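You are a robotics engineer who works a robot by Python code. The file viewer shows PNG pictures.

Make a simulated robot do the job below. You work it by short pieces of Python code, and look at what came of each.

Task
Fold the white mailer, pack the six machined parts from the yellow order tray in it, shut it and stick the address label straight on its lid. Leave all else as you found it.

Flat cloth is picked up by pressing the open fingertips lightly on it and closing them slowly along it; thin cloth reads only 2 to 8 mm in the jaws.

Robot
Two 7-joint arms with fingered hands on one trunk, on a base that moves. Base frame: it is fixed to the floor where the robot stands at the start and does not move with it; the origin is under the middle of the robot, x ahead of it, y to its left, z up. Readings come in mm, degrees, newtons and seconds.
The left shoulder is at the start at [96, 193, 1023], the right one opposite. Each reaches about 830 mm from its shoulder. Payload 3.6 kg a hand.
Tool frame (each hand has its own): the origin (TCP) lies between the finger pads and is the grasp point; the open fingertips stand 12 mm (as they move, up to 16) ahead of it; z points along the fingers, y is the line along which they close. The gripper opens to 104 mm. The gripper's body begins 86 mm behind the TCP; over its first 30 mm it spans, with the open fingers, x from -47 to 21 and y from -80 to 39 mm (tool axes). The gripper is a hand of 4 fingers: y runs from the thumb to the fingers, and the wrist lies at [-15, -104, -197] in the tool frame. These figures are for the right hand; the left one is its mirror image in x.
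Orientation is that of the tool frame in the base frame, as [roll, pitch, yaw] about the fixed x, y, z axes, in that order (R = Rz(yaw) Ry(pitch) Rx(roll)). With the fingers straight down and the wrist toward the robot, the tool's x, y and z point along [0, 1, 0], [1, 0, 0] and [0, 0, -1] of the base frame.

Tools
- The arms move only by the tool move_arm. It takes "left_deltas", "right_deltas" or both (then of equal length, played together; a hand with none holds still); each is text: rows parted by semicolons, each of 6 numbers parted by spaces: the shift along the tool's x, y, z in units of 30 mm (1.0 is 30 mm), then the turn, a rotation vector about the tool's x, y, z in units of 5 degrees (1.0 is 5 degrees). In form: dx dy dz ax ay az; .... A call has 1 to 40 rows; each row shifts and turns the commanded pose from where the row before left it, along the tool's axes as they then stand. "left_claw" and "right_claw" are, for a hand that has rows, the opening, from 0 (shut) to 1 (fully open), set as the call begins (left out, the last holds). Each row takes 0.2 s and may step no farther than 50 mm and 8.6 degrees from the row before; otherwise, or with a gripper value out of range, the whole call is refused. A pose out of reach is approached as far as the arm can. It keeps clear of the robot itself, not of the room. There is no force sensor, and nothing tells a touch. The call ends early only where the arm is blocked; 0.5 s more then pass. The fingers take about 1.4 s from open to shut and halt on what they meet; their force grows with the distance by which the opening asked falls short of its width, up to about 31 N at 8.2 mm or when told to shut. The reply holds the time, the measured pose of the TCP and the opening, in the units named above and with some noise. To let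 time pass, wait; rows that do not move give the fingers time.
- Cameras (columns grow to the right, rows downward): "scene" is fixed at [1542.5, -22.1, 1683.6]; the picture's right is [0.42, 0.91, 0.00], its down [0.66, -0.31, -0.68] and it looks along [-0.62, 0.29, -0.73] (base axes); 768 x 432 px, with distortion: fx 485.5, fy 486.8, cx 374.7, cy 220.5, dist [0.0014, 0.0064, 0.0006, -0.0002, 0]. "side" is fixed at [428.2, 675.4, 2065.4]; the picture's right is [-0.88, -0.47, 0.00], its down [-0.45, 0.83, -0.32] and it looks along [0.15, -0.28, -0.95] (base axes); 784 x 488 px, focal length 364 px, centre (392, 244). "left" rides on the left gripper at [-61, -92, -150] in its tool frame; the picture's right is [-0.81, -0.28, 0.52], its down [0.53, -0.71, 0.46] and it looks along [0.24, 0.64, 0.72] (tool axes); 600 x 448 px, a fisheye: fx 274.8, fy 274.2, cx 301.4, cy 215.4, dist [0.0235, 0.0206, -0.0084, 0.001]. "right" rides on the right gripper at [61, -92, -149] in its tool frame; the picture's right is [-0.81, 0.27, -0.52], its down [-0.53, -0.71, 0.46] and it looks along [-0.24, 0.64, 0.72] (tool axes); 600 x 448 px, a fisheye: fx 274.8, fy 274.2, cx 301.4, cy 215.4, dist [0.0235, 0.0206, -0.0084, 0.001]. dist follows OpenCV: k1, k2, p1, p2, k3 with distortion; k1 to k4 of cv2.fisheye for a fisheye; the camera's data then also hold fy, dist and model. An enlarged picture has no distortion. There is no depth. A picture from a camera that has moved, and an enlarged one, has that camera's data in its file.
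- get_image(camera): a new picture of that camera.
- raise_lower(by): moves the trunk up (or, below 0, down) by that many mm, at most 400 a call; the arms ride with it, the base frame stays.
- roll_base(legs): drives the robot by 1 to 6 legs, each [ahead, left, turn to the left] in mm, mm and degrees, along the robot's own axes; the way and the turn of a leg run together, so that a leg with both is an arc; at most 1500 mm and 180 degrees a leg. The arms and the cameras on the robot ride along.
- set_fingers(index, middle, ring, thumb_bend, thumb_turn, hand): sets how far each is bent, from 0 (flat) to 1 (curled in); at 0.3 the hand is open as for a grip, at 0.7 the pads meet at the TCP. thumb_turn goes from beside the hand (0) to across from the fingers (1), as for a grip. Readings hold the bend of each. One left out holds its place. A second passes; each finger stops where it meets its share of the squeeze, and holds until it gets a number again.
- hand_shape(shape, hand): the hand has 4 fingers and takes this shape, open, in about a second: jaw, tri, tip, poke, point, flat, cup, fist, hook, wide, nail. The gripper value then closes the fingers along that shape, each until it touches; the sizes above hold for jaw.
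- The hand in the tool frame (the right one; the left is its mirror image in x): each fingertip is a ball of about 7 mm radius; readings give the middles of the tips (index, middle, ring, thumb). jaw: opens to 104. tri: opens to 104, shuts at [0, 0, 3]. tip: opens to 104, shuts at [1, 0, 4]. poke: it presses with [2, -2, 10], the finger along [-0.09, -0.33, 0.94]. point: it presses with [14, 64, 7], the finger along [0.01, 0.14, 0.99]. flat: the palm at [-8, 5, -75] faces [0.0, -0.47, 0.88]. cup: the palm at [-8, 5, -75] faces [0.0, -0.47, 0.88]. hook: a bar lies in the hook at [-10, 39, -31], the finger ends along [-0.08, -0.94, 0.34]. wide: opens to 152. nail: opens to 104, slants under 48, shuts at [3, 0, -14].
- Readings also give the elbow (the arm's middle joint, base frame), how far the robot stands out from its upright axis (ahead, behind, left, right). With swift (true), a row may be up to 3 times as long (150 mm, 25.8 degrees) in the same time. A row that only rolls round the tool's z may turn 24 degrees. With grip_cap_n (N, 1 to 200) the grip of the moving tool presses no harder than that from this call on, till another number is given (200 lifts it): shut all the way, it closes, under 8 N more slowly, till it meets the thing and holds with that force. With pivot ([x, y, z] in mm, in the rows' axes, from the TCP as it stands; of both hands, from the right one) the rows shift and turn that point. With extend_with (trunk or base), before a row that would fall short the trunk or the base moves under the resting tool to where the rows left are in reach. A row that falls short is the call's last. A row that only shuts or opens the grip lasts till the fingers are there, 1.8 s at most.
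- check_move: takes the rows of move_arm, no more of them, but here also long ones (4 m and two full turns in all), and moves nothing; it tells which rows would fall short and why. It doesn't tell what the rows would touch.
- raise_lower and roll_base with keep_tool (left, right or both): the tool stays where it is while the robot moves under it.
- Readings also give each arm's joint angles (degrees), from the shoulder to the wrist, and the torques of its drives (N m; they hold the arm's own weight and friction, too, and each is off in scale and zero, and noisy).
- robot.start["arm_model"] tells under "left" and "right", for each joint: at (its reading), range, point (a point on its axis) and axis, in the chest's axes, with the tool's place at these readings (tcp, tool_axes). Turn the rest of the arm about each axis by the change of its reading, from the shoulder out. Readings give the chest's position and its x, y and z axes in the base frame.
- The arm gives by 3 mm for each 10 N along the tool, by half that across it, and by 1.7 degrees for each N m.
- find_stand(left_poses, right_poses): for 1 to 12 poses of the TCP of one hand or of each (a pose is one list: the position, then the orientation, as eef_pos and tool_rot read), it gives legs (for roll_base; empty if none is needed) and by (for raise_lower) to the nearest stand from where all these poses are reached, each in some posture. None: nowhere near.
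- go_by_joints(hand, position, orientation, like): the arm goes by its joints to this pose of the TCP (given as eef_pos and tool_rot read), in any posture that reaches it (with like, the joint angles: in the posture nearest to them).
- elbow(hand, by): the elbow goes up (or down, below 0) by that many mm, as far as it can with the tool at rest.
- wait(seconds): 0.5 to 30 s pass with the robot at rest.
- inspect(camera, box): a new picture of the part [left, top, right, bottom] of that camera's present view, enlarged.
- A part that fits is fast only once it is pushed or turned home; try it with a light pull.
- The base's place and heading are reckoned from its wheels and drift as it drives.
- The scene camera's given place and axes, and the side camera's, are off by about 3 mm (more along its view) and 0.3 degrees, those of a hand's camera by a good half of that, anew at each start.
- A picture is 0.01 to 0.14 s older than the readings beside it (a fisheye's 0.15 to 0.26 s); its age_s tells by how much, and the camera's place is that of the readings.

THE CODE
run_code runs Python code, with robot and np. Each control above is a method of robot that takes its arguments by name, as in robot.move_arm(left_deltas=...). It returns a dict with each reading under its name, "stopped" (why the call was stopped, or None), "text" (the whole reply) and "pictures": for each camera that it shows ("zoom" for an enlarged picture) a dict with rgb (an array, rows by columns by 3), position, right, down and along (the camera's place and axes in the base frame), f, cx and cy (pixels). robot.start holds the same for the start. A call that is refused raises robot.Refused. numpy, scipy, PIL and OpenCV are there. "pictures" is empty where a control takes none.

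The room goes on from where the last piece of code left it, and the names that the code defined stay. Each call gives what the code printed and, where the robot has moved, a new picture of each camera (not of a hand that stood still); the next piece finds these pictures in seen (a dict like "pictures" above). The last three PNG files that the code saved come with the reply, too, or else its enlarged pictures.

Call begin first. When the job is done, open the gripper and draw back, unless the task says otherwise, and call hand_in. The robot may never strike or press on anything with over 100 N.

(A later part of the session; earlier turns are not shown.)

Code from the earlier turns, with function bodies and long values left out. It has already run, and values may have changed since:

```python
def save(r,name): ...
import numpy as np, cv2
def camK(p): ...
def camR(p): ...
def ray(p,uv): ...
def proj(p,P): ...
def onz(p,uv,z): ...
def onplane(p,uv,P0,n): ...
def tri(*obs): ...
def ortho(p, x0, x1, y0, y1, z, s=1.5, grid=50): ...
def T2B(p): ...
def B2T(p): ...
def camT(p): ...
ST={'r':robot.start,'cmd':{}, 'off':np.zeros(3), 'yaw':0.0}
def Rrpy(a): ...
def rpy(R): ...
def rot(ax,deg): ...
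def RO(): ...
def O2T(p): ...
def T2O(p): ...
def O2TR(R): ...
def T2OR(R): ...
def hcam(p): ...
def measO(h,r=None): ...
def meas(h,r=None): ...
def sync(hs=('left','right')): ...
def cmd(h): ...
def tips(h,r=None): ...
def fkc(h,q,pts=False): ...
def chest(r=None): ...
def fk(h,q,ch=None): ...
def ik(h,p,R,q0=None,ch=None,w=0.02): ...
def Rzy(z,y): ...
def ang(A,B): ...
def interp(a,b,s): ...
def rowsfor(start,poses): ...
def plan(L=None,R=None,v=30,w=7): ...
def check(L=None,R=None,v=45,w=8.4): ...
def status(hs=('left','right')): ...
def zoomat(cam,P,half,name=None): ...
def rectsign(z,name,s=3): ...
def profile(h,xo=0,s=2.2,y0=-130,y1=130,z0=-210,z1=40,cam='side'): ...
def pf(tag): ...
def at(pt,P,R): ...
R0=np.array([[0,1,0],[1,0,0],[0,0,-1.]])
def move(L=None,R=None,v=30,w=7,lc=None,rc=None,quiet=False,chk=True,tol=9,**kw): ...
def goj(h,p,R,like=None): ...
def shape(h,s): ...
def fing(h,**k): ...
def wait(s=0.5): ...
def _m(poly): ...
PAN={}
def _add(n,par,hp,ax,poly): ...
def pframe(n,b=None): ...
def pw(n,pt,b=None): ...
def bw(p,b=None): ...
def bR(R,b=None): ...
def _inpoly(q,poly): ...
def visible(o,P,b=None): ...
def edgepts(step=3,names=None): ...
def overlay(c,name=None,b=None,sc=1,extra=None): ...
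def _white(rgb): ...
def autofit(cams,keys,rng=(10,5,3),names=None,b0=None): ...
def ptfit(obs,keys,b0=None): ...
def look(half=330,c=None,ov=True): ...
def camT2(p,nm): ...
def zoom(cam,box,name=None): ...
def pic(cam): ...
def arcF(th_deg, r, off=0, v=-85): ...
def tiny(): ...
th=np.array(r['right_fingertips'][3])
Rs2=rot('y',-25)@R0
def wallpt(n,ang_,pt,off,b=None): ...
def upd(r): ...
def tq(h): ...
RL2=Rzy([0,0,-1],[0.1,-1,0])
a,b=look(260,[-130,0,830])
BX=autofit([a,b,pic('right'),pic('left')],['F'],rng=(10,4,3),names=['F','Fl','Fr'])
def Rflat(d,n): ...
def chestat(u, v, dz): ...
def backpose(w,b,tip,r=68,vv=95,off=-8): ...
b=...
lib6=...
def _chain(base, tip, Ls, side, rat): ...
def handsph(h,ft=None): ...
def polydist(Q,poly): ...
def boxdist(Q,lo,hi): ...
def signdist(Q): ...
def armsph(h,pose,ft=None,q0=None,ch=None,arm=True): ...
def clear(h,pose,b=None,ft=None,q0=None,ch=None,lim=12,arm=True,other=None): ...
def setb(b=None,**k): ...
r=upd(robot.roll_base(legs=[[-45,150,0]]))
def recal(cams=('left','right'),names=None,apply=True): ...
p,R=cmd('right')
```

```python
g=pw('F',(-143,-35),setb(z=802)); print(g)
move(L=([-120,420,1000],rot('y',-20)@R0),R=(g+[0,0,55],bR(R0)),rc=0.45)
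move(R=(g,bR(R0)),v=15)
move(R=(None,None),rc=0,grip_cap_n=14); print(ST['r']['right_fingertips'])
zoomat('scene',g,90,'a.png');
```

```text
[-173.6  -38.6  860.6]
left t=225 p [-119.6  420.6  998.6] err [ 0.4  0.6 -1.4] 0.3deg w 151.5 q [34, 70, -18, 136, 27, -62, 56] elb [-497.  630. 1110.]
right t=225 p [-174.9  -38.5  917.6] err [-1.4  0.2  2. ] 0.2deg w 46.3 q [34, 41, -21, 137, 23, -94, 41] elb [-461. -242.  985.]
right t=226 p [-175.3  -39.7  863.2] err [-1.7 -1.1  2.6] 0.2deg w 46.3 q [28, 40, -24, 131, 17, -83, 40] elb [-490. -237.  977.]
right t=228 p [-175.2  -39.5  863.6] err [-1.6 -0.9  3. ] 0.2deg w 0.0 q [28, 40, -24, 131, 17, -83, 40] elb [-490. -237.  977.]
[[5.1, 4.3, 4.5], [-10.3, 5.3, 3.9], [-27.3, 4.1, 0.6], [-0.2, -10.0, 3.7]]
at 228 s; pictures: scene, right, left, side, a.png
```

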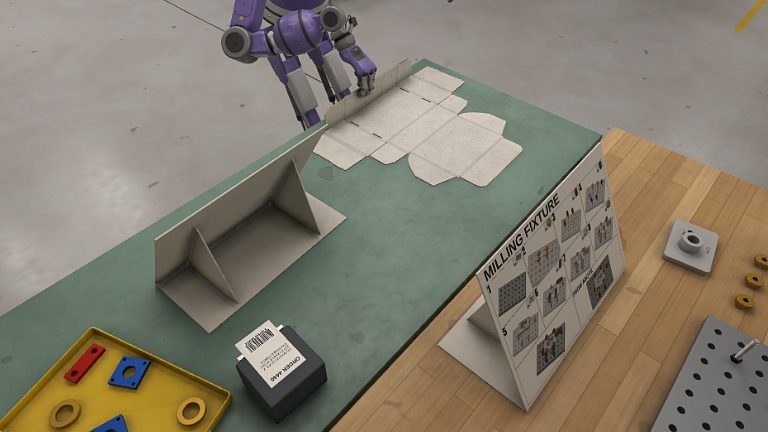

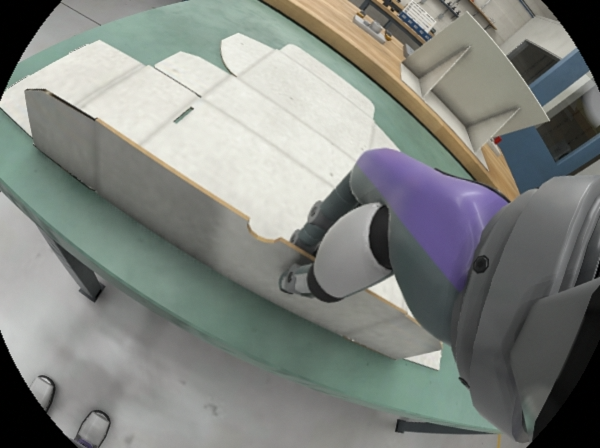

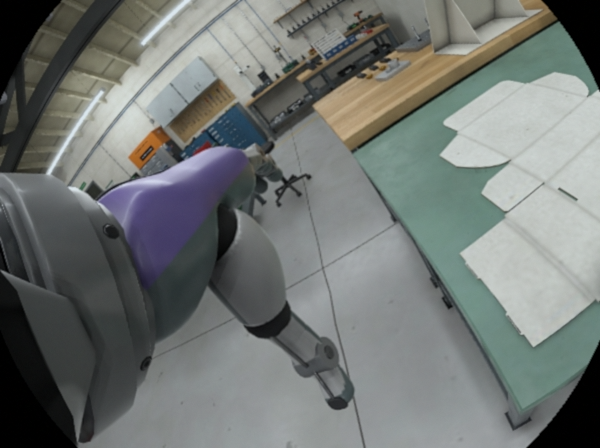

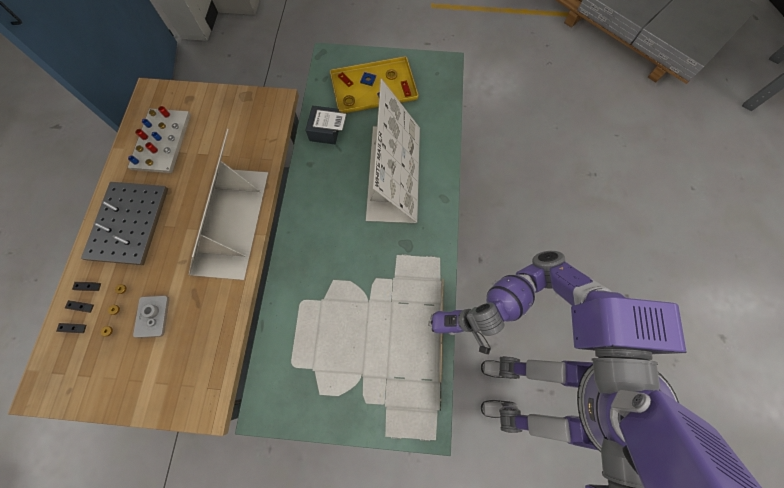

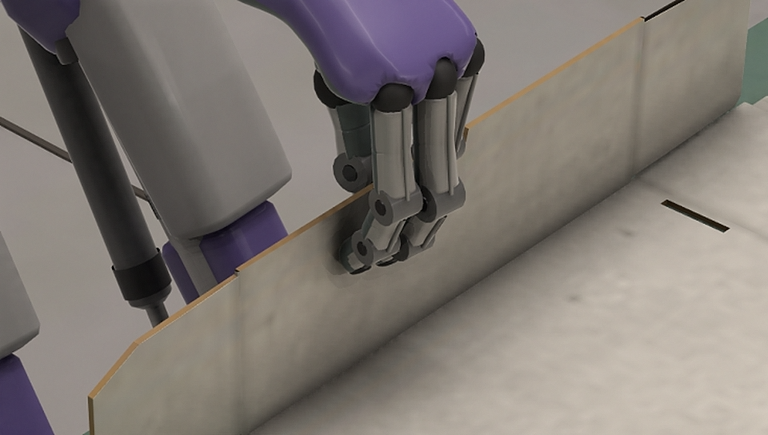

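```python
def carry(h,u,v,yaw,dz=0,vv=10,w=2.5,n=6):
    p,R=cmd(h); b0=dict(BX); loc=(p-[b0['u'],b0['v'],0])@rot('z',b0['yaw']); Rl=rot('z',-b0['yaw'])@R; W=[]
    for s in np.linspace(0,1,n+1)[1:]:
        b=setb(b0,u=b0['u']+(u-b0['u'])*s,v=b0['v']+(v-b0['v'])*s,yaw=b0['yaw']+(yaw-b0['yaw'])*s)
        W.append((bw(loc,b)+[0,0,dz*min(1,s*n)],bR(Rl,b)))
    move(**{h[0].upper():W},v=vv,w=w); BX.update(u=u,v=v,yaw=yaw)
carry('right',-80,85,22,dz=1)
a,b=look(330); BX=autofit([a,b],['u','v','yaw'],rng=(20,10,5,3)); overlay(a,'a.png');
```

```text
right t=231 p [-142.1   21.6  861.3] err [-1.1 -1.  -0.3] 0.3deg w 0.0 q [40, 36, -32, 122, 27, -77, 24] elb [-436. -218.  976.]
fit {'u': -87.5, 'v': 81.6, 'yaw': 22.0} n 179 med 1.2
at 231 s; pictures: scene, right, side, a.png
```

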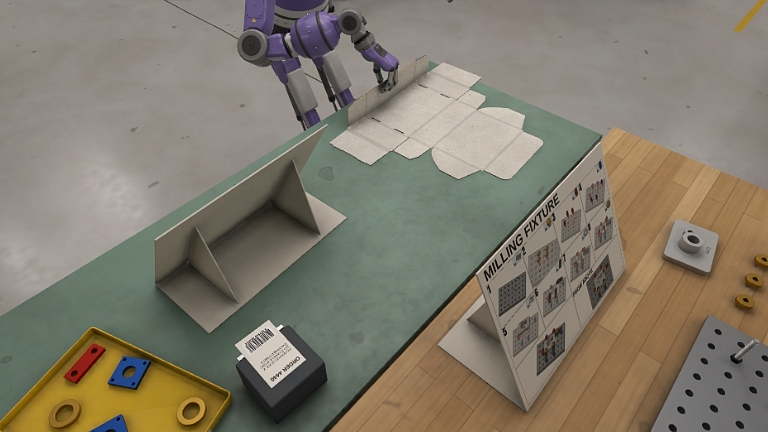

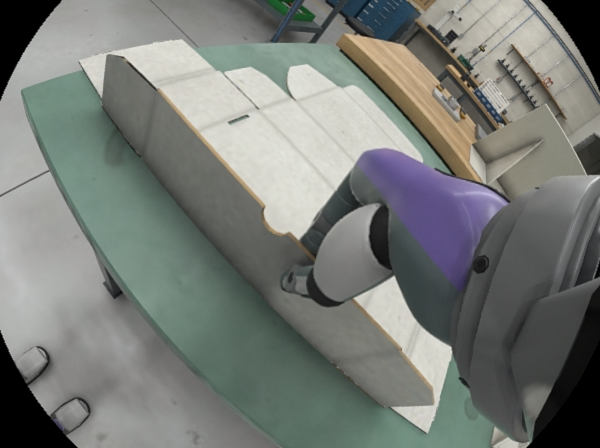

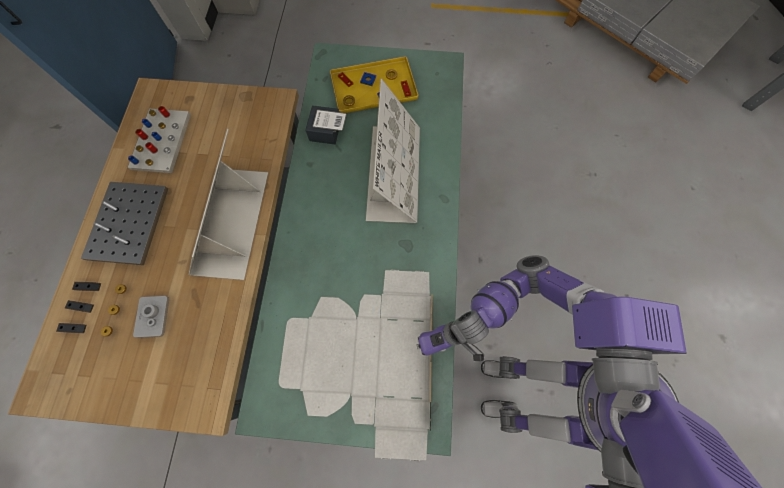

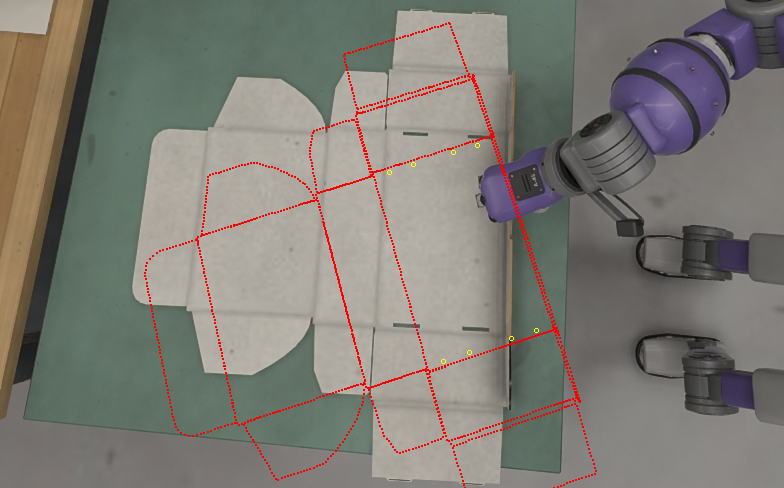

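```python
def gfit(cams,b0,grid,keys,names=None,rng=(8,4,3)):
    # coarse search on edge strength, then refine
    import itertools
    G=[]
    for c in cams:
        w=_white(c['rgb']); g=np.hypot(cv2.Sobel(w,cv2.CV_32F,1,0),cv2.Sobel(w,cv2.CV_32F,0,1)); e=(g>70).astype(np.uint8)
        G.append(cv2.distanceTransform(1-e,cv2.DIST_L2,3))
    E=edgepts(12,names); best=None; ks=list(grid)
    for vals in itertools.product(*[grid[k] for k in ks]):
        b=dict(b0); b.update(zip(ks,vals)); P=np.vstack([pw(n,A,b) for n,A,_ in E]); sc=0
        for c,g in zip(cams,G):
            uv=proj(c,P).round().astype(int); ok=(uv[:,0]>=0)&(uv[:,1]>=0)&(uv[:,0]<g.shape[1])&(uv[:,1]<g.shape[0])
            sc+=(np.minimum(g[uv[ok,1],uv[ok,0]],10).sum()+7*(~ok).sum())/len(P)
        if best is None or sc<best[0]: best=(sc,b)
    return autofit(cams,keys,rng=rng,names=names,b0={k:float(x) for k,x in best[1].items()})
BX=gfit([a,b],BX,dict(u=np.arange(-80,-40,8),v=np.arange(40,90,8),yaw=np.arange(-2,8,2)),['u','v','yaw','F'])
shape('left','jaw')
g=pw('F',(-143,90),setb(z=802)); print(g)
RLg=rot('z',-15)@R0
print(clear('left',(g,RLg),ft=[[-6,30,4],[11,30,4],[28,30,0],[0,-30,3]],other=armsph('right',cmd('right'))))
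p,R=cmd('right'); move(R=(p,bR(R0)),v=10,w=4)
move(L=(g+[0,0,60],RLg),lc=0.45)
move(L=(g,RLg),v=15)
move(L=(None,None),lc=0,grip_cap_n=14); print(ST['r']['left_fingertips'])
a,b=look(330); BX=autofit([a,b],['u','v','yaw'],rng=(20,10,5,3)); overlay(a,'a.png');
```

```text
fit {'u': -63.3, 'v': 57.0, 'yaw': 2.4, 'F': 91.3} n 1135 med 0.7
[-149.8  143.5  860.8]
({}, array([ 53. ,  20.1, -54.8, 115.8,  11.1, -87.8,  45.2]), 0.01261653461243727)
right t=234 p [-142.4   21.6  861.3] err [-1.5 -1.  -0.3] 0.2deg w 0.0 q [38, 30, -33, 124, 11, -88, 40] elb [-440. -186.  958.]
left t=236 p [-150.8  145.8  921.8] err [-1.   2.3  1. ] 0.2deg w 47.5 q [60, 20, -54, 121, 18, -97, 47] elb [-346.  427.  989.]
left t=238 p [-149.4  144.6  862. ] err [0.4 1.2 1.2] 0.1deg w 47.5 q [55, 22, -57, 116, 13, -87, 47] elb [-373.  434.  969.]
left t=241 p [-148.9  144.5  861.9] err [0.9 1.1 1.1] 0.1deg w 7.1 q [55, 22, -57, 116, 13, -87, 47] elb [-372.  431.  974.]
[[-5.7, 15.0, 4.5], [11.4, 12.6, 3.6], [27.2, 8.4, -0.2], [0.0, -0.2, 0.9]]
fit {'u': -59.2, 'v': 54.0, 'yaw': -2.1} n 973 med 0.5
at 241 s; pictures: scene, right, left, side, a.png
```

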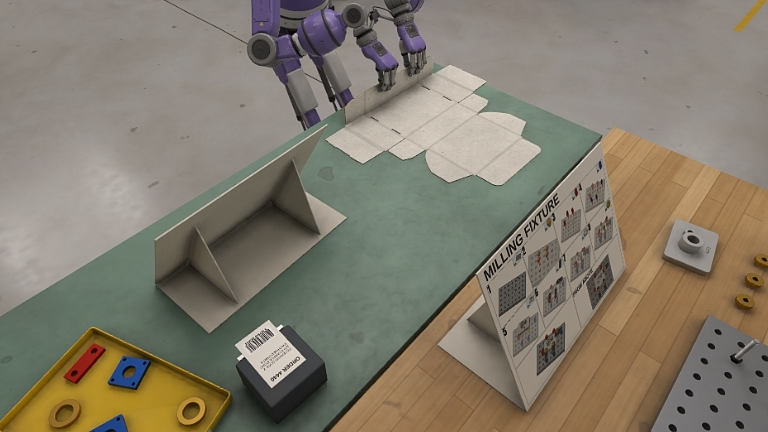

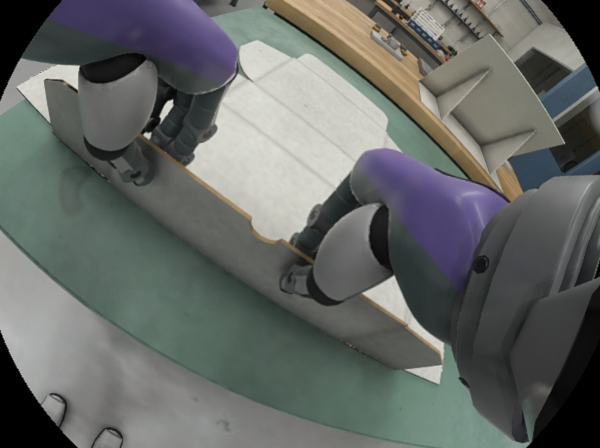

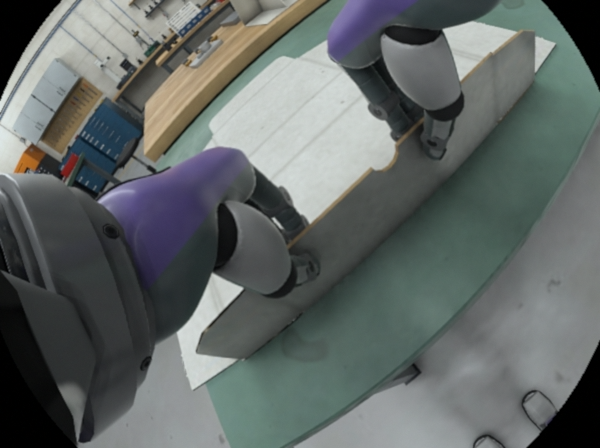

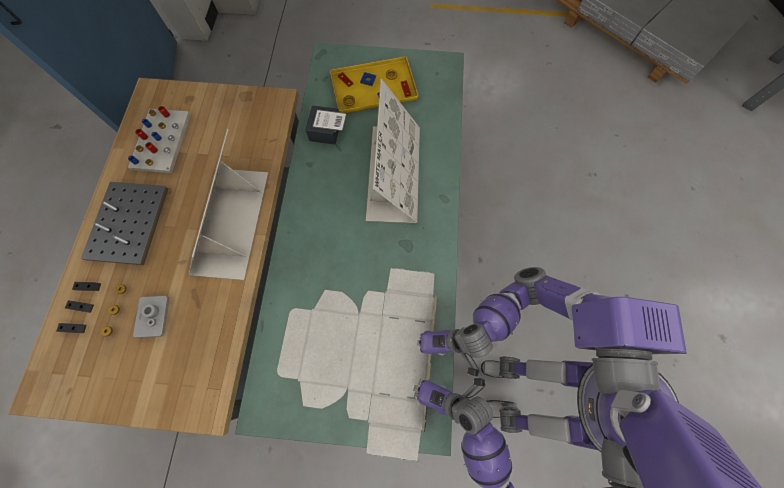

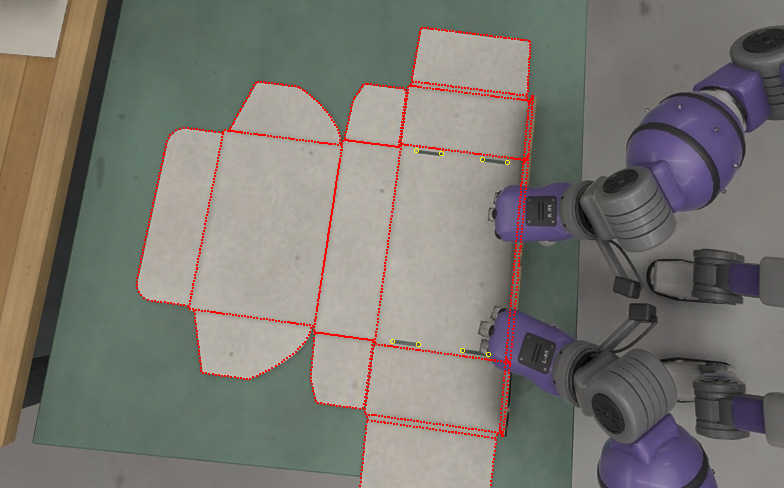

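```python
def carry2(hs,u,v,yaw,dz=0,vv=10,w=2.5,n=6):
    b0=dict(BX); A={}
    for h in hs:
        p,R=cmd(h); loc=(p-[b0['u'],b0['v'],0])@rot('z',b0['yaw']); Rl=rot('z',-b0['yaw'])@R; W=[]
        for s in np.linspace(0,1,n+1)[1:]:
            b=setb(b0,u=b0['u']+(u-b0['u'])*s,v=b0['v']+(v-b0['v'])*s,yaw=b0['yaw']+(yaw-b0['yaw'])*s)
            W.append((bw(loc,b)+[0,0,dz*min(1,s*n)],bR(Rl,b)))
        A[h[0].upper()]=W
    move(**A,v=vv,w=w); BX.update(u=u,v=v,yaw=yaw)
carry2(['left','right'],-60,178,40)
a,b=look(330); BX=gfit([a,b],BX,dict(u=BX['u']+np.arange(-16,17,8),v=BX['v']+np.arange(-16,17,8),yaw=np.arange(28,44,2)),['u','v','yaw']); overlay(a,'a.png');
```

```text
left t=245 p [-187.7  185.1  861.9] err [-0.5  1.5  1.1] 0.2deg w 7.2 q [46, 13, -55, 120, -12, -115, 74] elb [-404.  388.  939.]
right t=245 p [-101.8   99.9  862.7] err [-2.2 -0.   1.1] 0.2deg w 0.0 q [54, 28, -40, 106, 41, -72, 2] elb [-372. -176.  985.]
fit {'u': -61.0, 'v': 176.7, 'yaw': 39.9} n 998 med 0.7
at 245 s; pictures: scene, right, left, side, a.png
```

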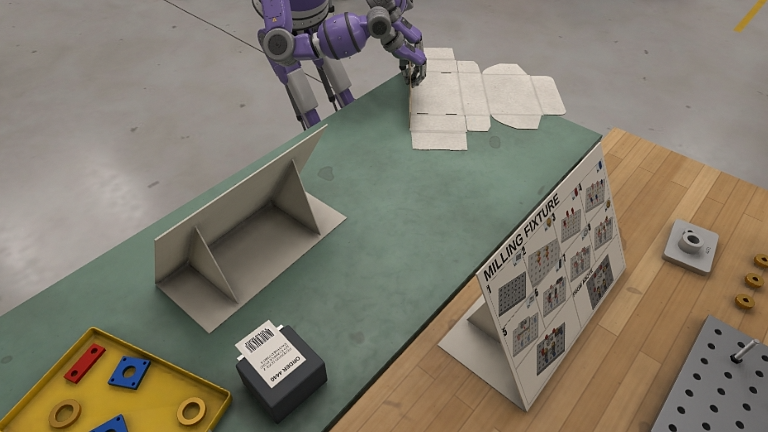

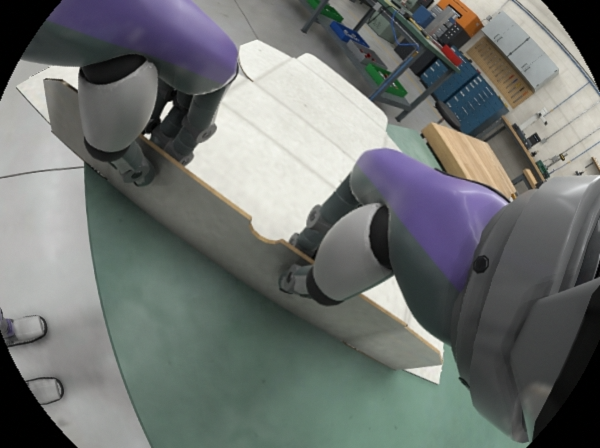

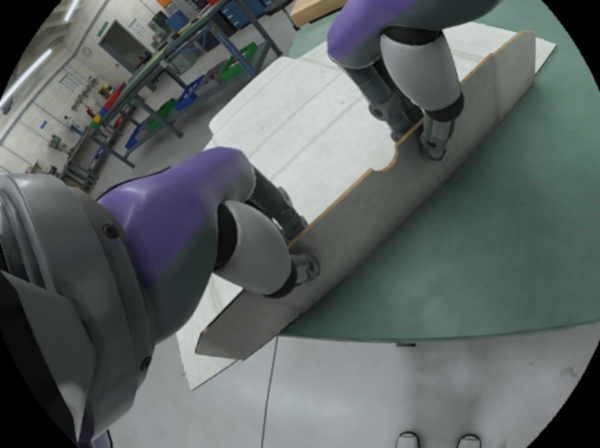

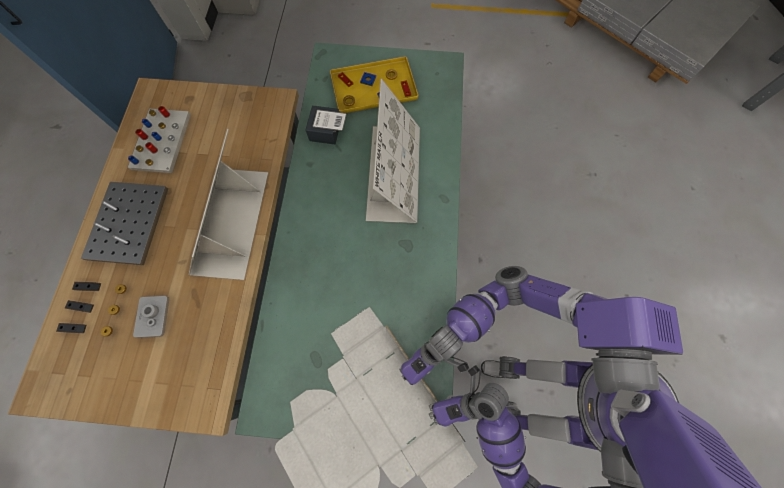

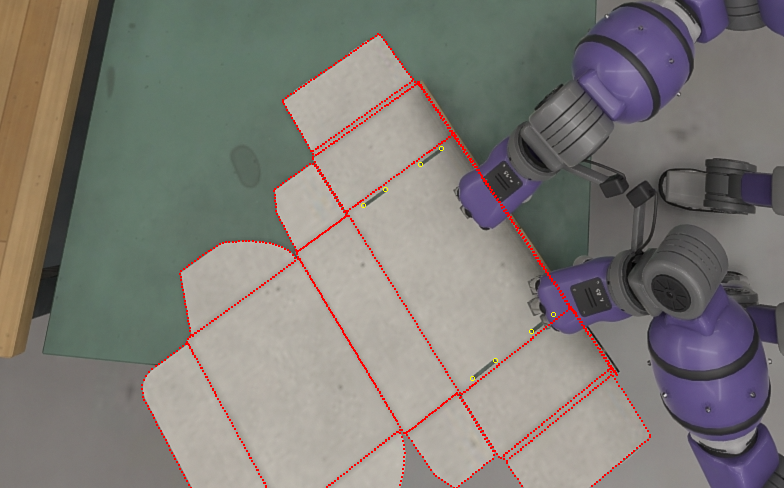

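```python
move(L=(None,None),R=(None,None),lc=0.45,rc=0.45,quiet=True)
p,R=cmd('left'); p2,R2=cmd('right')
move(L=[(p+[12,8,20],rot('z',-10)@R),(p+[20,20,60],rot('z',-25)@R),([-100,420,960],rot('y',-20)@R0)],R=[(p2+[0,0,20],R2),(p2+[0,0,60],R2),(bw([1,55,930]),bR(R0))])
r=upd(robot.raise_lower(by=-100,keep_tool='both')); status(); print(chest())
shape('left','flat'); fing('left',index=0,middle=0.16,ring=0); r=wait(1.5); print(r['left_fingertips'],r['left_bend'])
mt=np.array(r['left_fingertips'][1])
a,b=look(330); BX=autofit([a,b,pic('right')],['u','v','yaw','F'],rng=(6,3))
def backpose(w,b,tip,r=68,vv=103,off=-8,gam=15):
    roll=np.interp(w,[-20,0,90,140],[5,15,80,105]); beta=np.interp(w,[0,90,140],[10,15,25]); gam=np.interp(w,[0,90,140],[gam,gam,12])
    c,s=np.cos(np.radians(w)),np.sin(np.radians(w))
    nin=np.array([-s,0,c]); rad=np.array([c,0,s]); n=np.array([-np.sin(np.radians(roll)),0,np.cos(np.radians(roll))])
    d=np.array([0,-1,0])+nin*np.tan(np.radians(beta))-rad*np.tan(np.radians(gam))
    return at(tip,wallpt('B',w,(84.2+r,vv),off,b),bR(Rflat(d,n),b))
q=[30,20,0,90,-60,60,-120]
for w in (-15,0,20,40,60,90,110,136):
    res,q,e=clear('left',backpose(w,BX,mt),b=setb(B=max(w,0)),q0=q,lim=25); print(w,q.round(),round(e),res)
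tiny()
```

```text
left t=250 p [-100.2  421.8  959.2] err [-0.2  1.8 -0.8] 0.4deg w 46.9 q [31, 61, -17, 129, 22, -60, 49] elb [-494.  610. 1068.]
right t=250 p [-96.3 220.  930.5] err [-0.8  0.4  0.5] 0.4deg w 47.1 q [65, 10, -48, 102, 30, -85, 18] elb [-312.  -74. 1001.]
left t=252 p [-100.5  422.2  959.7] err [-0.5  2.2 -0.3] 0.3deg w 46.9 q [49, 68, -9, 138, 40, -72, 49] elb [-459.  629. 1012.]
right t=252 p [-97.2 220.2 931. ] err [-1.7  0.7  1. ] 0.4deg w 47.1 q [82, 6, -42, 110, 35, -102, 22] elb [-257.  -56.  934.]
(array([-534.1,  147.9, 1127.6]), array([[ 0.9, -0. ,  0.5],
       [ 0. ,  1. ,  0. ],
       [-0.5,  0. ,  0.9]]))
[[-12.2, 95.7, -23.4], [10.9, 82.5, -1.0], [32.6, 98.2, -23.7], [-40.8, 56.6, -47.8]] [0.0, 0.16, 0.0, 0.34, 0.05]
fit {'u': -61.2, 'v': 177.4, 'yaw': 40.3, 'F': 88.3} n 1669 med 0.6
-15 [  68.   23.    2.   11.  -51.  104. -133.] 6 {'middletip-B': 17, 'middletip-L': 22, 'middletip-Bl': 25, 'fore-Il': 23, 'middletip-table': 14, 'ring-table': 25, 'ringtip-table': 10}
0 [  72.   24.   -1.   11.  -55.  106. -137.] 2 {'indextip-B': 24, 'middle-B': 7, 'middletip-B': 0, 'indextip-L': 19, 'middle-L': 8, 'middletip-L': 6, 'thumbtip-L': 20, 'middle-Bl': 8, 'middletip-Bl': 10, 'indextip-Dl': 25, 'middle-Dl': 10, 'middletip-Dl': 10, 'thumb-Dl': 6, 'thumbtip-Dl': 9, 'middletip-table': 17, 'ring-table': 24, 'ringtip-table': 10}
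20 [  63.   27.    1.   35.  -55.  100. -136.] 0 {'middle-B': 8, 'middletip-B': 0, 'indextip-L': 22, 'middle-L': 9, 'middletip-L': 6, 'thumbtip-L': 24, 'middle-Bl': 9, 'middletip-Bl': 10, 'middle-Dl': 10, 'middletip-Dl': 11, 'thumb-Dl': 11, 'thumbtip-Dl': 15, 'middletip-table': 22, 'ringtip-table': 15}
40 [  58.   29.    2.   52.  -58.   96. -139.] 0 {'middle-B': 8, 'middletip-B': 0, 'indextip-L': 25, 'middle-L': 10, 'middletip-L': 6, 'middle-Bl': 9, 'middletip-Bl': 11, 'middle-Dl': 11, 'middletip-Dl': 11, 'thumb-Dl': 16, 'thumbtip-Dl': 21, 'ringtip-table': 16}
60 [  53.   32.    3.   68.  -62.   91. -141.] 0 {'middle-B': 9, 'middletip-B': 1, 'middle-L': 10, 'middletip-L': 6, 'middle-Bl': 10, 'middletip-Bl': 11, 'middle-Dl': 12, 'middletip-Dl': 11, 'thumb-Dl': 22, 'ringtip-table': 23}
90 [  44.   34.    6.   91.  -72.   84. -145.] 0 {'middle-B': 9, 'middletip-B': 1, 'ringtip-B': 24, 'middle-L': 11, 'middletip-L': 6, 'middle-Bl': 11, 'middletip-Bl': 11, 'middle-Dl': 13, 'middletip-Dl': 12}
110 [  40.   35.    7.  101.  -77.   81. -147.] 0 {'middle-B': 10, 'middletip-B': 1, 'ringtip-B': 20, 'middle-L': 13, 'middletip-L': 6, 'middle-Bl': 12, 'middletip-Bl': 12, 'ringtip-Bl': 24, 'middle-Dl': 14, 'middletip-Dl': 13}
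136 [  34.   36.    6.  114.  -87.   77. -147.] 0 {'middle-B': 11, 'middletip-B': 2, 'ring-B': 23, 'ringtip-B': 13, 'middle-L': 15, 'middletip-L': 7, 'middle-Bl': 13, 'middletip-Bl': 13, 'ring-Bl': 23, 'ringtip-Bl': 18, 'middle-Dl': 16, 'middletip-Dl': 14}
at 256 s; pictures: scene, right, left, side, t.png
```

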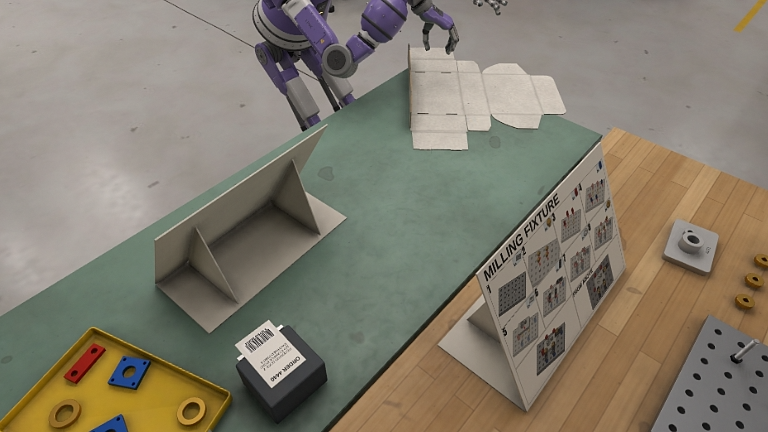

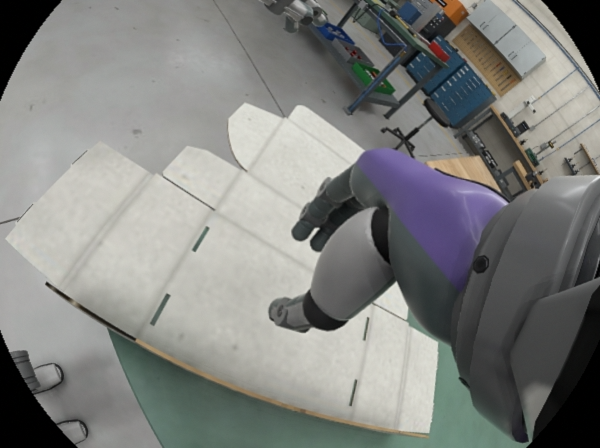

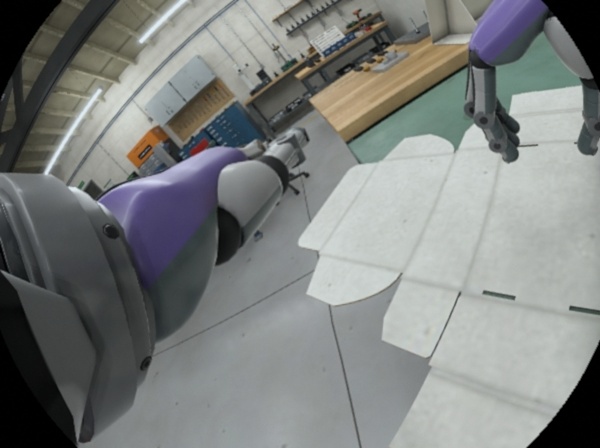

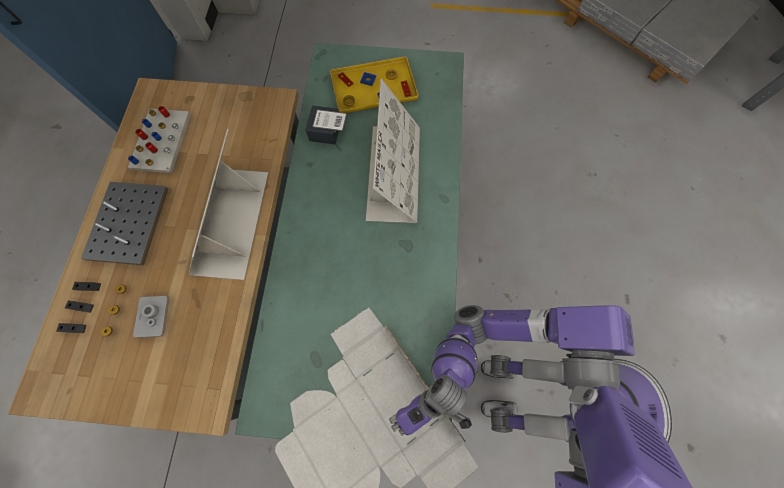

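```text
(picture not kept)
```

```python
def far(res,skip=('middle','index','thumb','ring')): return {k:v for k,v in res.items() if not k.startswith(skip) or v<5 or 'table' in k}
for gam in (8,3):
    q=[50,20,0,60,-60,80,-120]; print('gam',gam)
    for w in (-15,0,20,40,60,90):
        res,q,e=clear('left',backpose(w,BX,mt,gam=gam),b=setb(B=max(w,0)),q0=q,lim=40); print(w,q.round(),round(e),far(res),fk('left',q)[2][3].round())
p0,Rb0=backpose(-18,BX,mt,gam=8); print(p0)
W=[(p0+[-60,200,200],Rb0),(p0+[-60,200,-10],Rb0),(p0+[-20,80,-10],Rb0),(p0,Rb0)]
for w_ in W:
    res,q,e=clear('left',w_,q0=q,lim=40); print(w_[0].round(),q.round(),round(e),res)
tiny()
```

```text
gam 8
-15 [  52.   20.    9.   40.  -49.   91. -125.] 0 {'indextip-table': 31, 'middle-table': 26, 'middletip-table': 14, 'ring-table': 23, 'ringtip-table': 9} [-392.  455.  854.]
0 [  54.   22.    8.   42.  -51.   92. -128.] 0 {'middletip-B': 0, 'palm-Bl': 34, 'palm-Dl': 39, 'indextip-table': 35, 'middle-table': 30, 'middletip-table': 17, 'ring-table': 22, 'ringtip-table': 9} [-386.  464.  862.]
20 [  54.   24.    7.   47.  -54.   93. -135.] 0 {'middletip-B': 0, 'palm-Bl': 35, 'indextip-table': 37, 'middle-table': 32, 'middletip-table': 22, 'ring-table': 28, 'ringtip-table': 14} [-385.  474.  867.]
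40 [  53.   26.    7.   57.  -57.   92. -141.] 0 {'middletip-B': 0, 'palm-Bl': 36, 'middle-table': 40, 'middletip-table': 36, 'ring-table': 29, 'ringtip-table': 14} [-394.  483.  867.]
60 [  50.   28.    8.   68.  -61.   90. -146.] 0 {'middletip-B': 1, 'palm-Bl': 36, 'ring-table': 31, 'ringtip-table': 21} [-409.  491.  865.]
90 [  43.   30.    9.   87.  -69.   86. -153.] 0 {'middletip-B': 1, 'palm-Bl': 37, 'ringtip-table': 37} [-439.  501.  860.]
gam 3
-15 [  45.   19.   11.   52.  -49.   82. -123.] 0 {'indextip-table': 33, 'middle-table': 25, 'middletip-table': 14, 'ring-table': 22, 'ringtip-table': 9} [-426.  447.  837.]
0 [  47.   20.   11.   52.  -51.   85. -127.] 0 {'middletip-B': 0, 'palm-Bl': 32, 'indextip-table': 37, 'middle-table': 29, 'middletip-table': 17, 'ring-table': 21, 'ringtip-table': 8} [-415.  455.  845.]
20 [  49.   22.   10.   54.  -53.   88. -136.] 0 {'middletip-B': 0, 'palm-Bl': 34, 'indextip-table': 38, 'middle-table': 31, 'middletip-table': 22, 'ring-table': 26, 'ringtip-table': 13} [-406.  465.  852.]
40 [  49.   24.   10.   59.  -56.   90. -143.] 0 {'middletip-B': 0, 'palm-Bl': 35, 'middle-table': 39, 'middletip-table': 36, 'ring-table': 27, 'ringtip-table': 13} [-407.  473.  856.]
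60 [  48.   25.   10.   68.  -60.   90. -150.] 0 {'middletip-B': 1, 'palm-Bl': 36, 'ring-table': 29, 'ringtip-table': 21} [-415.  481.  856.]
90 [  43.   27.   10.   83.  -67.   88. -158.] 0 {'middletip-B': 1, 'palm-Bl': 37, 'ring-table': 39, 'ringtip-table': 37} [-438.  490.  854.]
[-53.8 410.1 818. ]
[-114.  610. 1018.] [ 44.  46.  22.  58. -33.  92. -94.] 0 {}
[-114.  610.  808.] [  58.   39.    9.   11.  -44.  108. -125.] 43 {}
[-74. 490. 808.] [  63.   29.    5.   11.  -48.  105. -132.] 8 {'middletip-Bl': 37, 'middletip-Dl': 36}
[-54. 410. 818.] [  51.   21.    7.   40.  -46.   89. -125.] 0 {'middle-B': 28, 'middletip-B': 21, 'middle-L': 32, 'middletip-L': 26, 'middle-Bl': 29, 'middletip-Bl': 27, 'middle-Dl': 33, 'middletip-Dl': 30, 'thumb-Dl': 37, 'thumbtip-Dl': 40, 'indextip-table': 31, 'middle-table': 25, 'middletip-table': 13, 'ring-table': 24, 'ringtip-table': 11}
at 256 s; pictures: t.png
```

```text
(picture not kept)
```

```python
move(R=(bw([1,55,900]),bR(R0)),rc=0.95,grip_cap_n=200)
wait(0.7); print(ST['r']['right_fingertips'])
print(clear('right',(bw([1,55,812]),bR(R0)),lim=20))
move(R=(bw([1,55,822]),bR(R0)),v=20)
move(R=(bw([1,55,808]),bR(R0)),v=4); print(tq('right'),tips('right'))
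GAM=5
p0,Rb0=backpose(-18,BX,mt,gam=GAM); out=bR(np.eye(3))@[0,132,0]
W=[(p0+out+[0,0,150],Rb0),(p0+out,Rb0)]
q=ST['r']['left_joint angles']
for s in (0.25,.5,.75,1):
    res,q,e=clear('left',interp(cmd('left'),W[0],s),q0=q,lim=40); print(s,q.round(),round(e),res)
res,q,e=clear('left',W[1],q0=q,lim=40); print(q.round(),round(e),res)
print(check(L=W))
```

```text
right t=257 p [-97.6 219.6 899.4] err [-1.5 -0.3 -0.6] 0.1deg w 93.6 q [83, 11, -49, 109, 37, -95, 26] elb [-261.  -80.  937.]
[[5.6, 54.3, 3.2], [-10.8, 55.8, 4.2], [-28.1, 57.5, 0.8], [0.6, -57.2, 1.6]]
({'index-base': 15, 'indextip-base': -1, 'middle-base': 13, 'middletip-base': -2, 'ring-base': 17, 'ringtip-base': 1, 'thumb-base': 20, 'thumbtip-base': 0, 'ringtip-B': 19, 'index-table': 17, 'indextip-table': 1, 'middle-table': 15, 'middletip-table': 0, 'ring-table': 19, 'ringtip-table': 3, 'thumbtip-table': 2}, array([ 73.9,  13.9, -53.5, 105.5,  30.8, -82.2,  23. ]), 0.002577080979950732)
right t=259 p [-95.6 218.1 821.2] err [ 0.5 -1.8 -0.8] 0.2deg w 99.3 q [76, 14, -54, 106, 32, -83, 25] elb [-286.  -97.  908.]
right t=260 p [-97.5 220.9 812.2] err [-1.4  0.9  4.2] 1.0deg w 96.1 q [75, 15, -55, 106, 31, -81, 25] elb [-293. -100.  904.]
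[10.   0.9  2.6  1.1  0.1 -0.2  0.1] [[ -59.5  260.2  809.8]
 [ -47.5  248.6  809.8]
 [ -35.4  236.4  812.4]
 [-141.6  184.5  809.7]]
0.25 [ 40.  57.  15. 118.  77. -76.  43.] 0 {}
0.5 [ 40.  48.  22.  97. 101. -84.  48.] 0 {}
0.75 [ 37.  39.  26.  83. 120. -88.  63.] 0 {}
1 [ 28.  29.  30.  86. 137. -80.  87.] 0 {}
[ 39.  26.  23.  46. 132. -99.  61.] 0 {'middletip-Bl': 34}
every row is in reach
left fingertips at the last pose, as now bent (base frame): [[238.0, 1004.0, 749.0], [226.0, 981.0, 773.0], [218.0, 965.0, 744.0], [210.0, 1051.0, 753.0]]
at 260 s; pictures: scene, right, side
```

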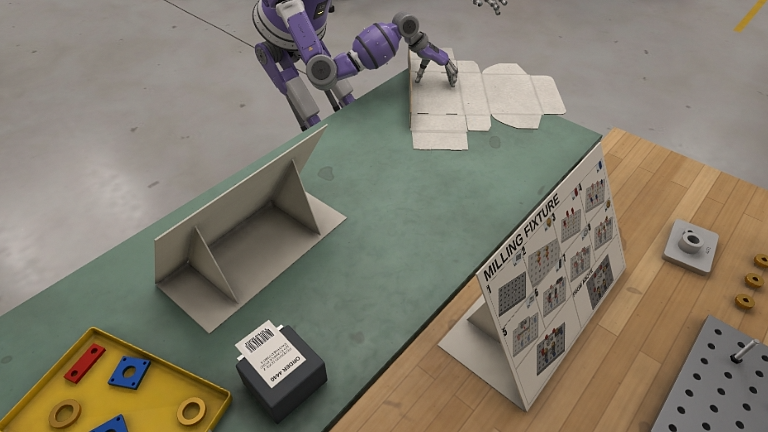

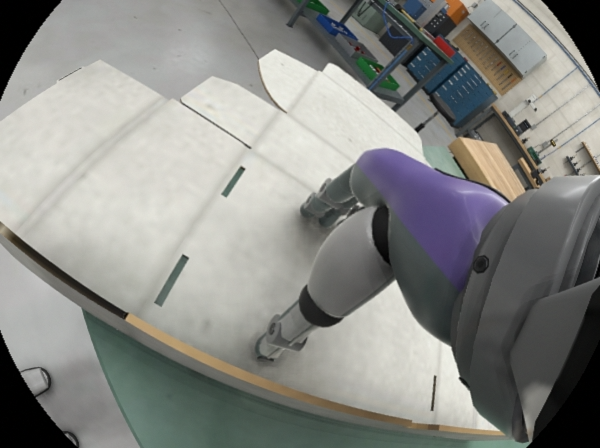

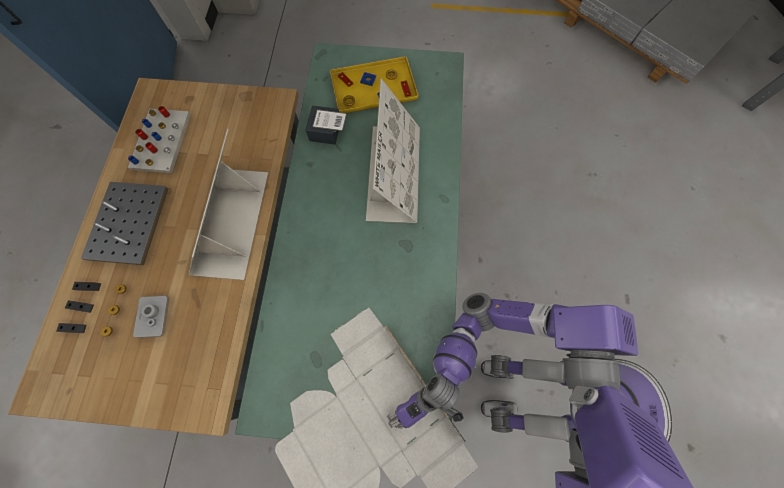

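```python
move(R=(bw([1,55,805]),bR(R0)),v=4,tol=14)
move(L=W,v=25)
a,b=look(330); BX=autofit([a,b,pic('right')],['u','v','yaw','B','L'],rng=(6,3))
print(tips('left'),tq('left'))
move(L=backpose(-18,BX,mt,gam=GAM),v=12); print(tips('left'),tq('left'))
for w in (-8,0,10,20):
    move(L=backpose(w,BX,mt,gam=GAM),v=5,quiet=True); print(w,tq('left'),tips('left')[1]-wallpt('B',w,(152.2,103),-8))
a,b=look(330); BX['B']=15; BX=autofit([a,b,pic('right')],['u','v','yaw','B','L'],rng=(20,10,6,3)); overlay(b,'a.png');
```

```text
right t=261 p [-95.5 220.6 813.3] err [0.6 0.6 8.3] 1.4deg w 95.6 q [74, 15, -55, 106, 30, -81, 25] elb [-290.  -99.  901.]
left t=268 p [-141.9  508.9  821.5] err [-0.2  0.7  2.5] 0.2deg w 39.3 q [38, 28, 19, 47, 136, -97, 60] elb [-465.  495.  850.]
fit {'u': -60.8, 'v': 177.1, 'yaw': 40.4, 'B': 0.4, 'L': -0.4} n 1790 med 0.7
[[ -83.   468.9  752.4]
 [-102.2  451.8  775.8]
 [-117.4  439.8  746.6]
 [ -90.6  522.5  755.6]] [ 7.8 10.1  2.6  4.1  0.8 -0.4  0. ]
left t=274 p [-55.8 409.4 819.9] err [0.2 2.  0.9] 0.2deg w 39.3 q [47, 18, 12, 48, 129, -86, 58] elb [-415.  446.  837.]
[[  3.2 369.3 750.8]
 [-16.1 352.2 774.2]
 [-31.2 340.2 745. ]
 [ -4.5 422.9 754. ]] [11.6  5.9  1.7  4.1  0.8 -0.5 -0.1]
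-8 [11.3  6.7  1.5  4.6  0.8 -0.5 -0.1] [0.6 2.1 0.9]
0 [11.6  6.9  1.7  4.1  0.8 -0.5 -0.2] [ 0.1  1.6 -0.5]
10 [14.1  6.9  2.4  5.3  1.8 -0.6 -0.1] [ 0.4  4.1 -3.5]
20 [13.6  7.3  2.7  5.8  2.1 -0.8 -0.2] [ 2.7  3.4 -7.1]
fit {'u': -60.9, 'v': 177.1, 'yaw': 40.4, 'B': 13.6, 'L': -1.4} n 1704 med 0.7
at 278 s; pictures: scene, right, left, side, a.png
```

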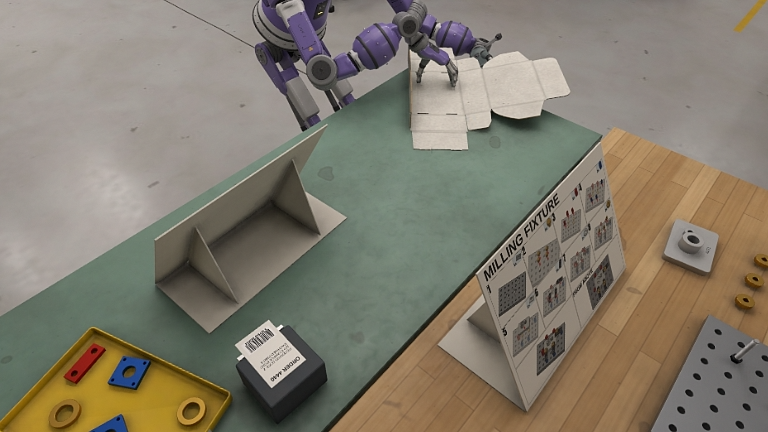

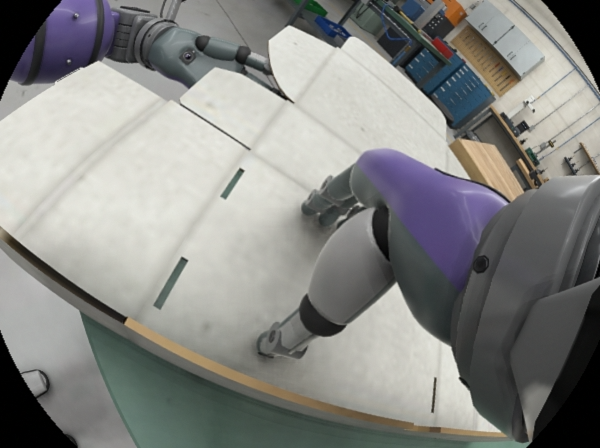

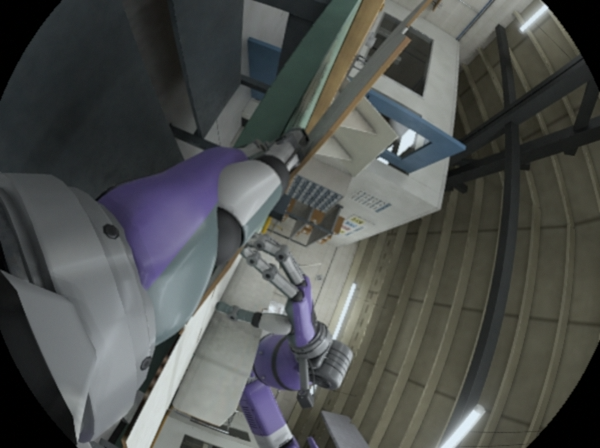

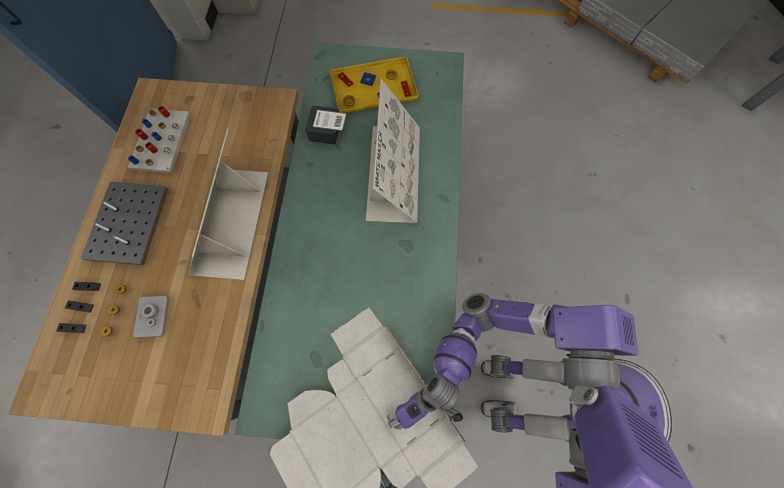

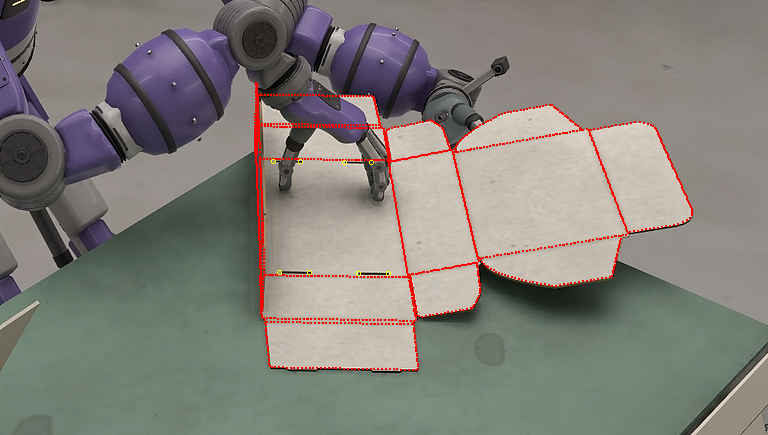

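```python
for w in (30,42,54,66,78,88):
    move(L=backpose(w,BX,mt,gam=GAM,vv=98),v=5,quiet=True,tol=14); print(w,tq('left'),tips('left')[1]-wallpt('B',w,(152.2,98),-8))
a,b=look(300,c=bw([30,0,900])); BX=gfit([a,b,pic('right')],BX,dict(B=np.arange(70,92,2),L=[-4,0,4]),['u','v','yaw','B','L']); overlay(b,'a.png');
```

```text
30 [15.4  6.2  2.5  6.5  2.2 -0.8 -0.2] [ 1.   7.4 -6. ]
42 [14.9  6.2  2.4  6.5  2.2 -0.8 -0.2] [ 2.1  7.2 -5.7]
54 [13.9  6.3  2.   6.2  2.1 -0.8 -0.3] [ 2.6  6.6 -4.7]
66 [12.5  6.2  2.7  6.4  1.9 -0.6 -0.3] [ 2.3  5.5 -0.8]
78 [12.5  6.9  2.3  5.5  1.8 -0.7 -0.2] [3.4 4.2 0.2]
88 [10.8  7.   2.3  5.7  1.7 -0.5 -0.2] [4.4 5.4 1.2]
fit {'u': -60.4, 'v': 176.2, 'yaw': 40.4, 'B': 82.2, 'L': -2.1} n 1376 med 0.7
at 287 s; pictures: scene, left, side, a.png
```

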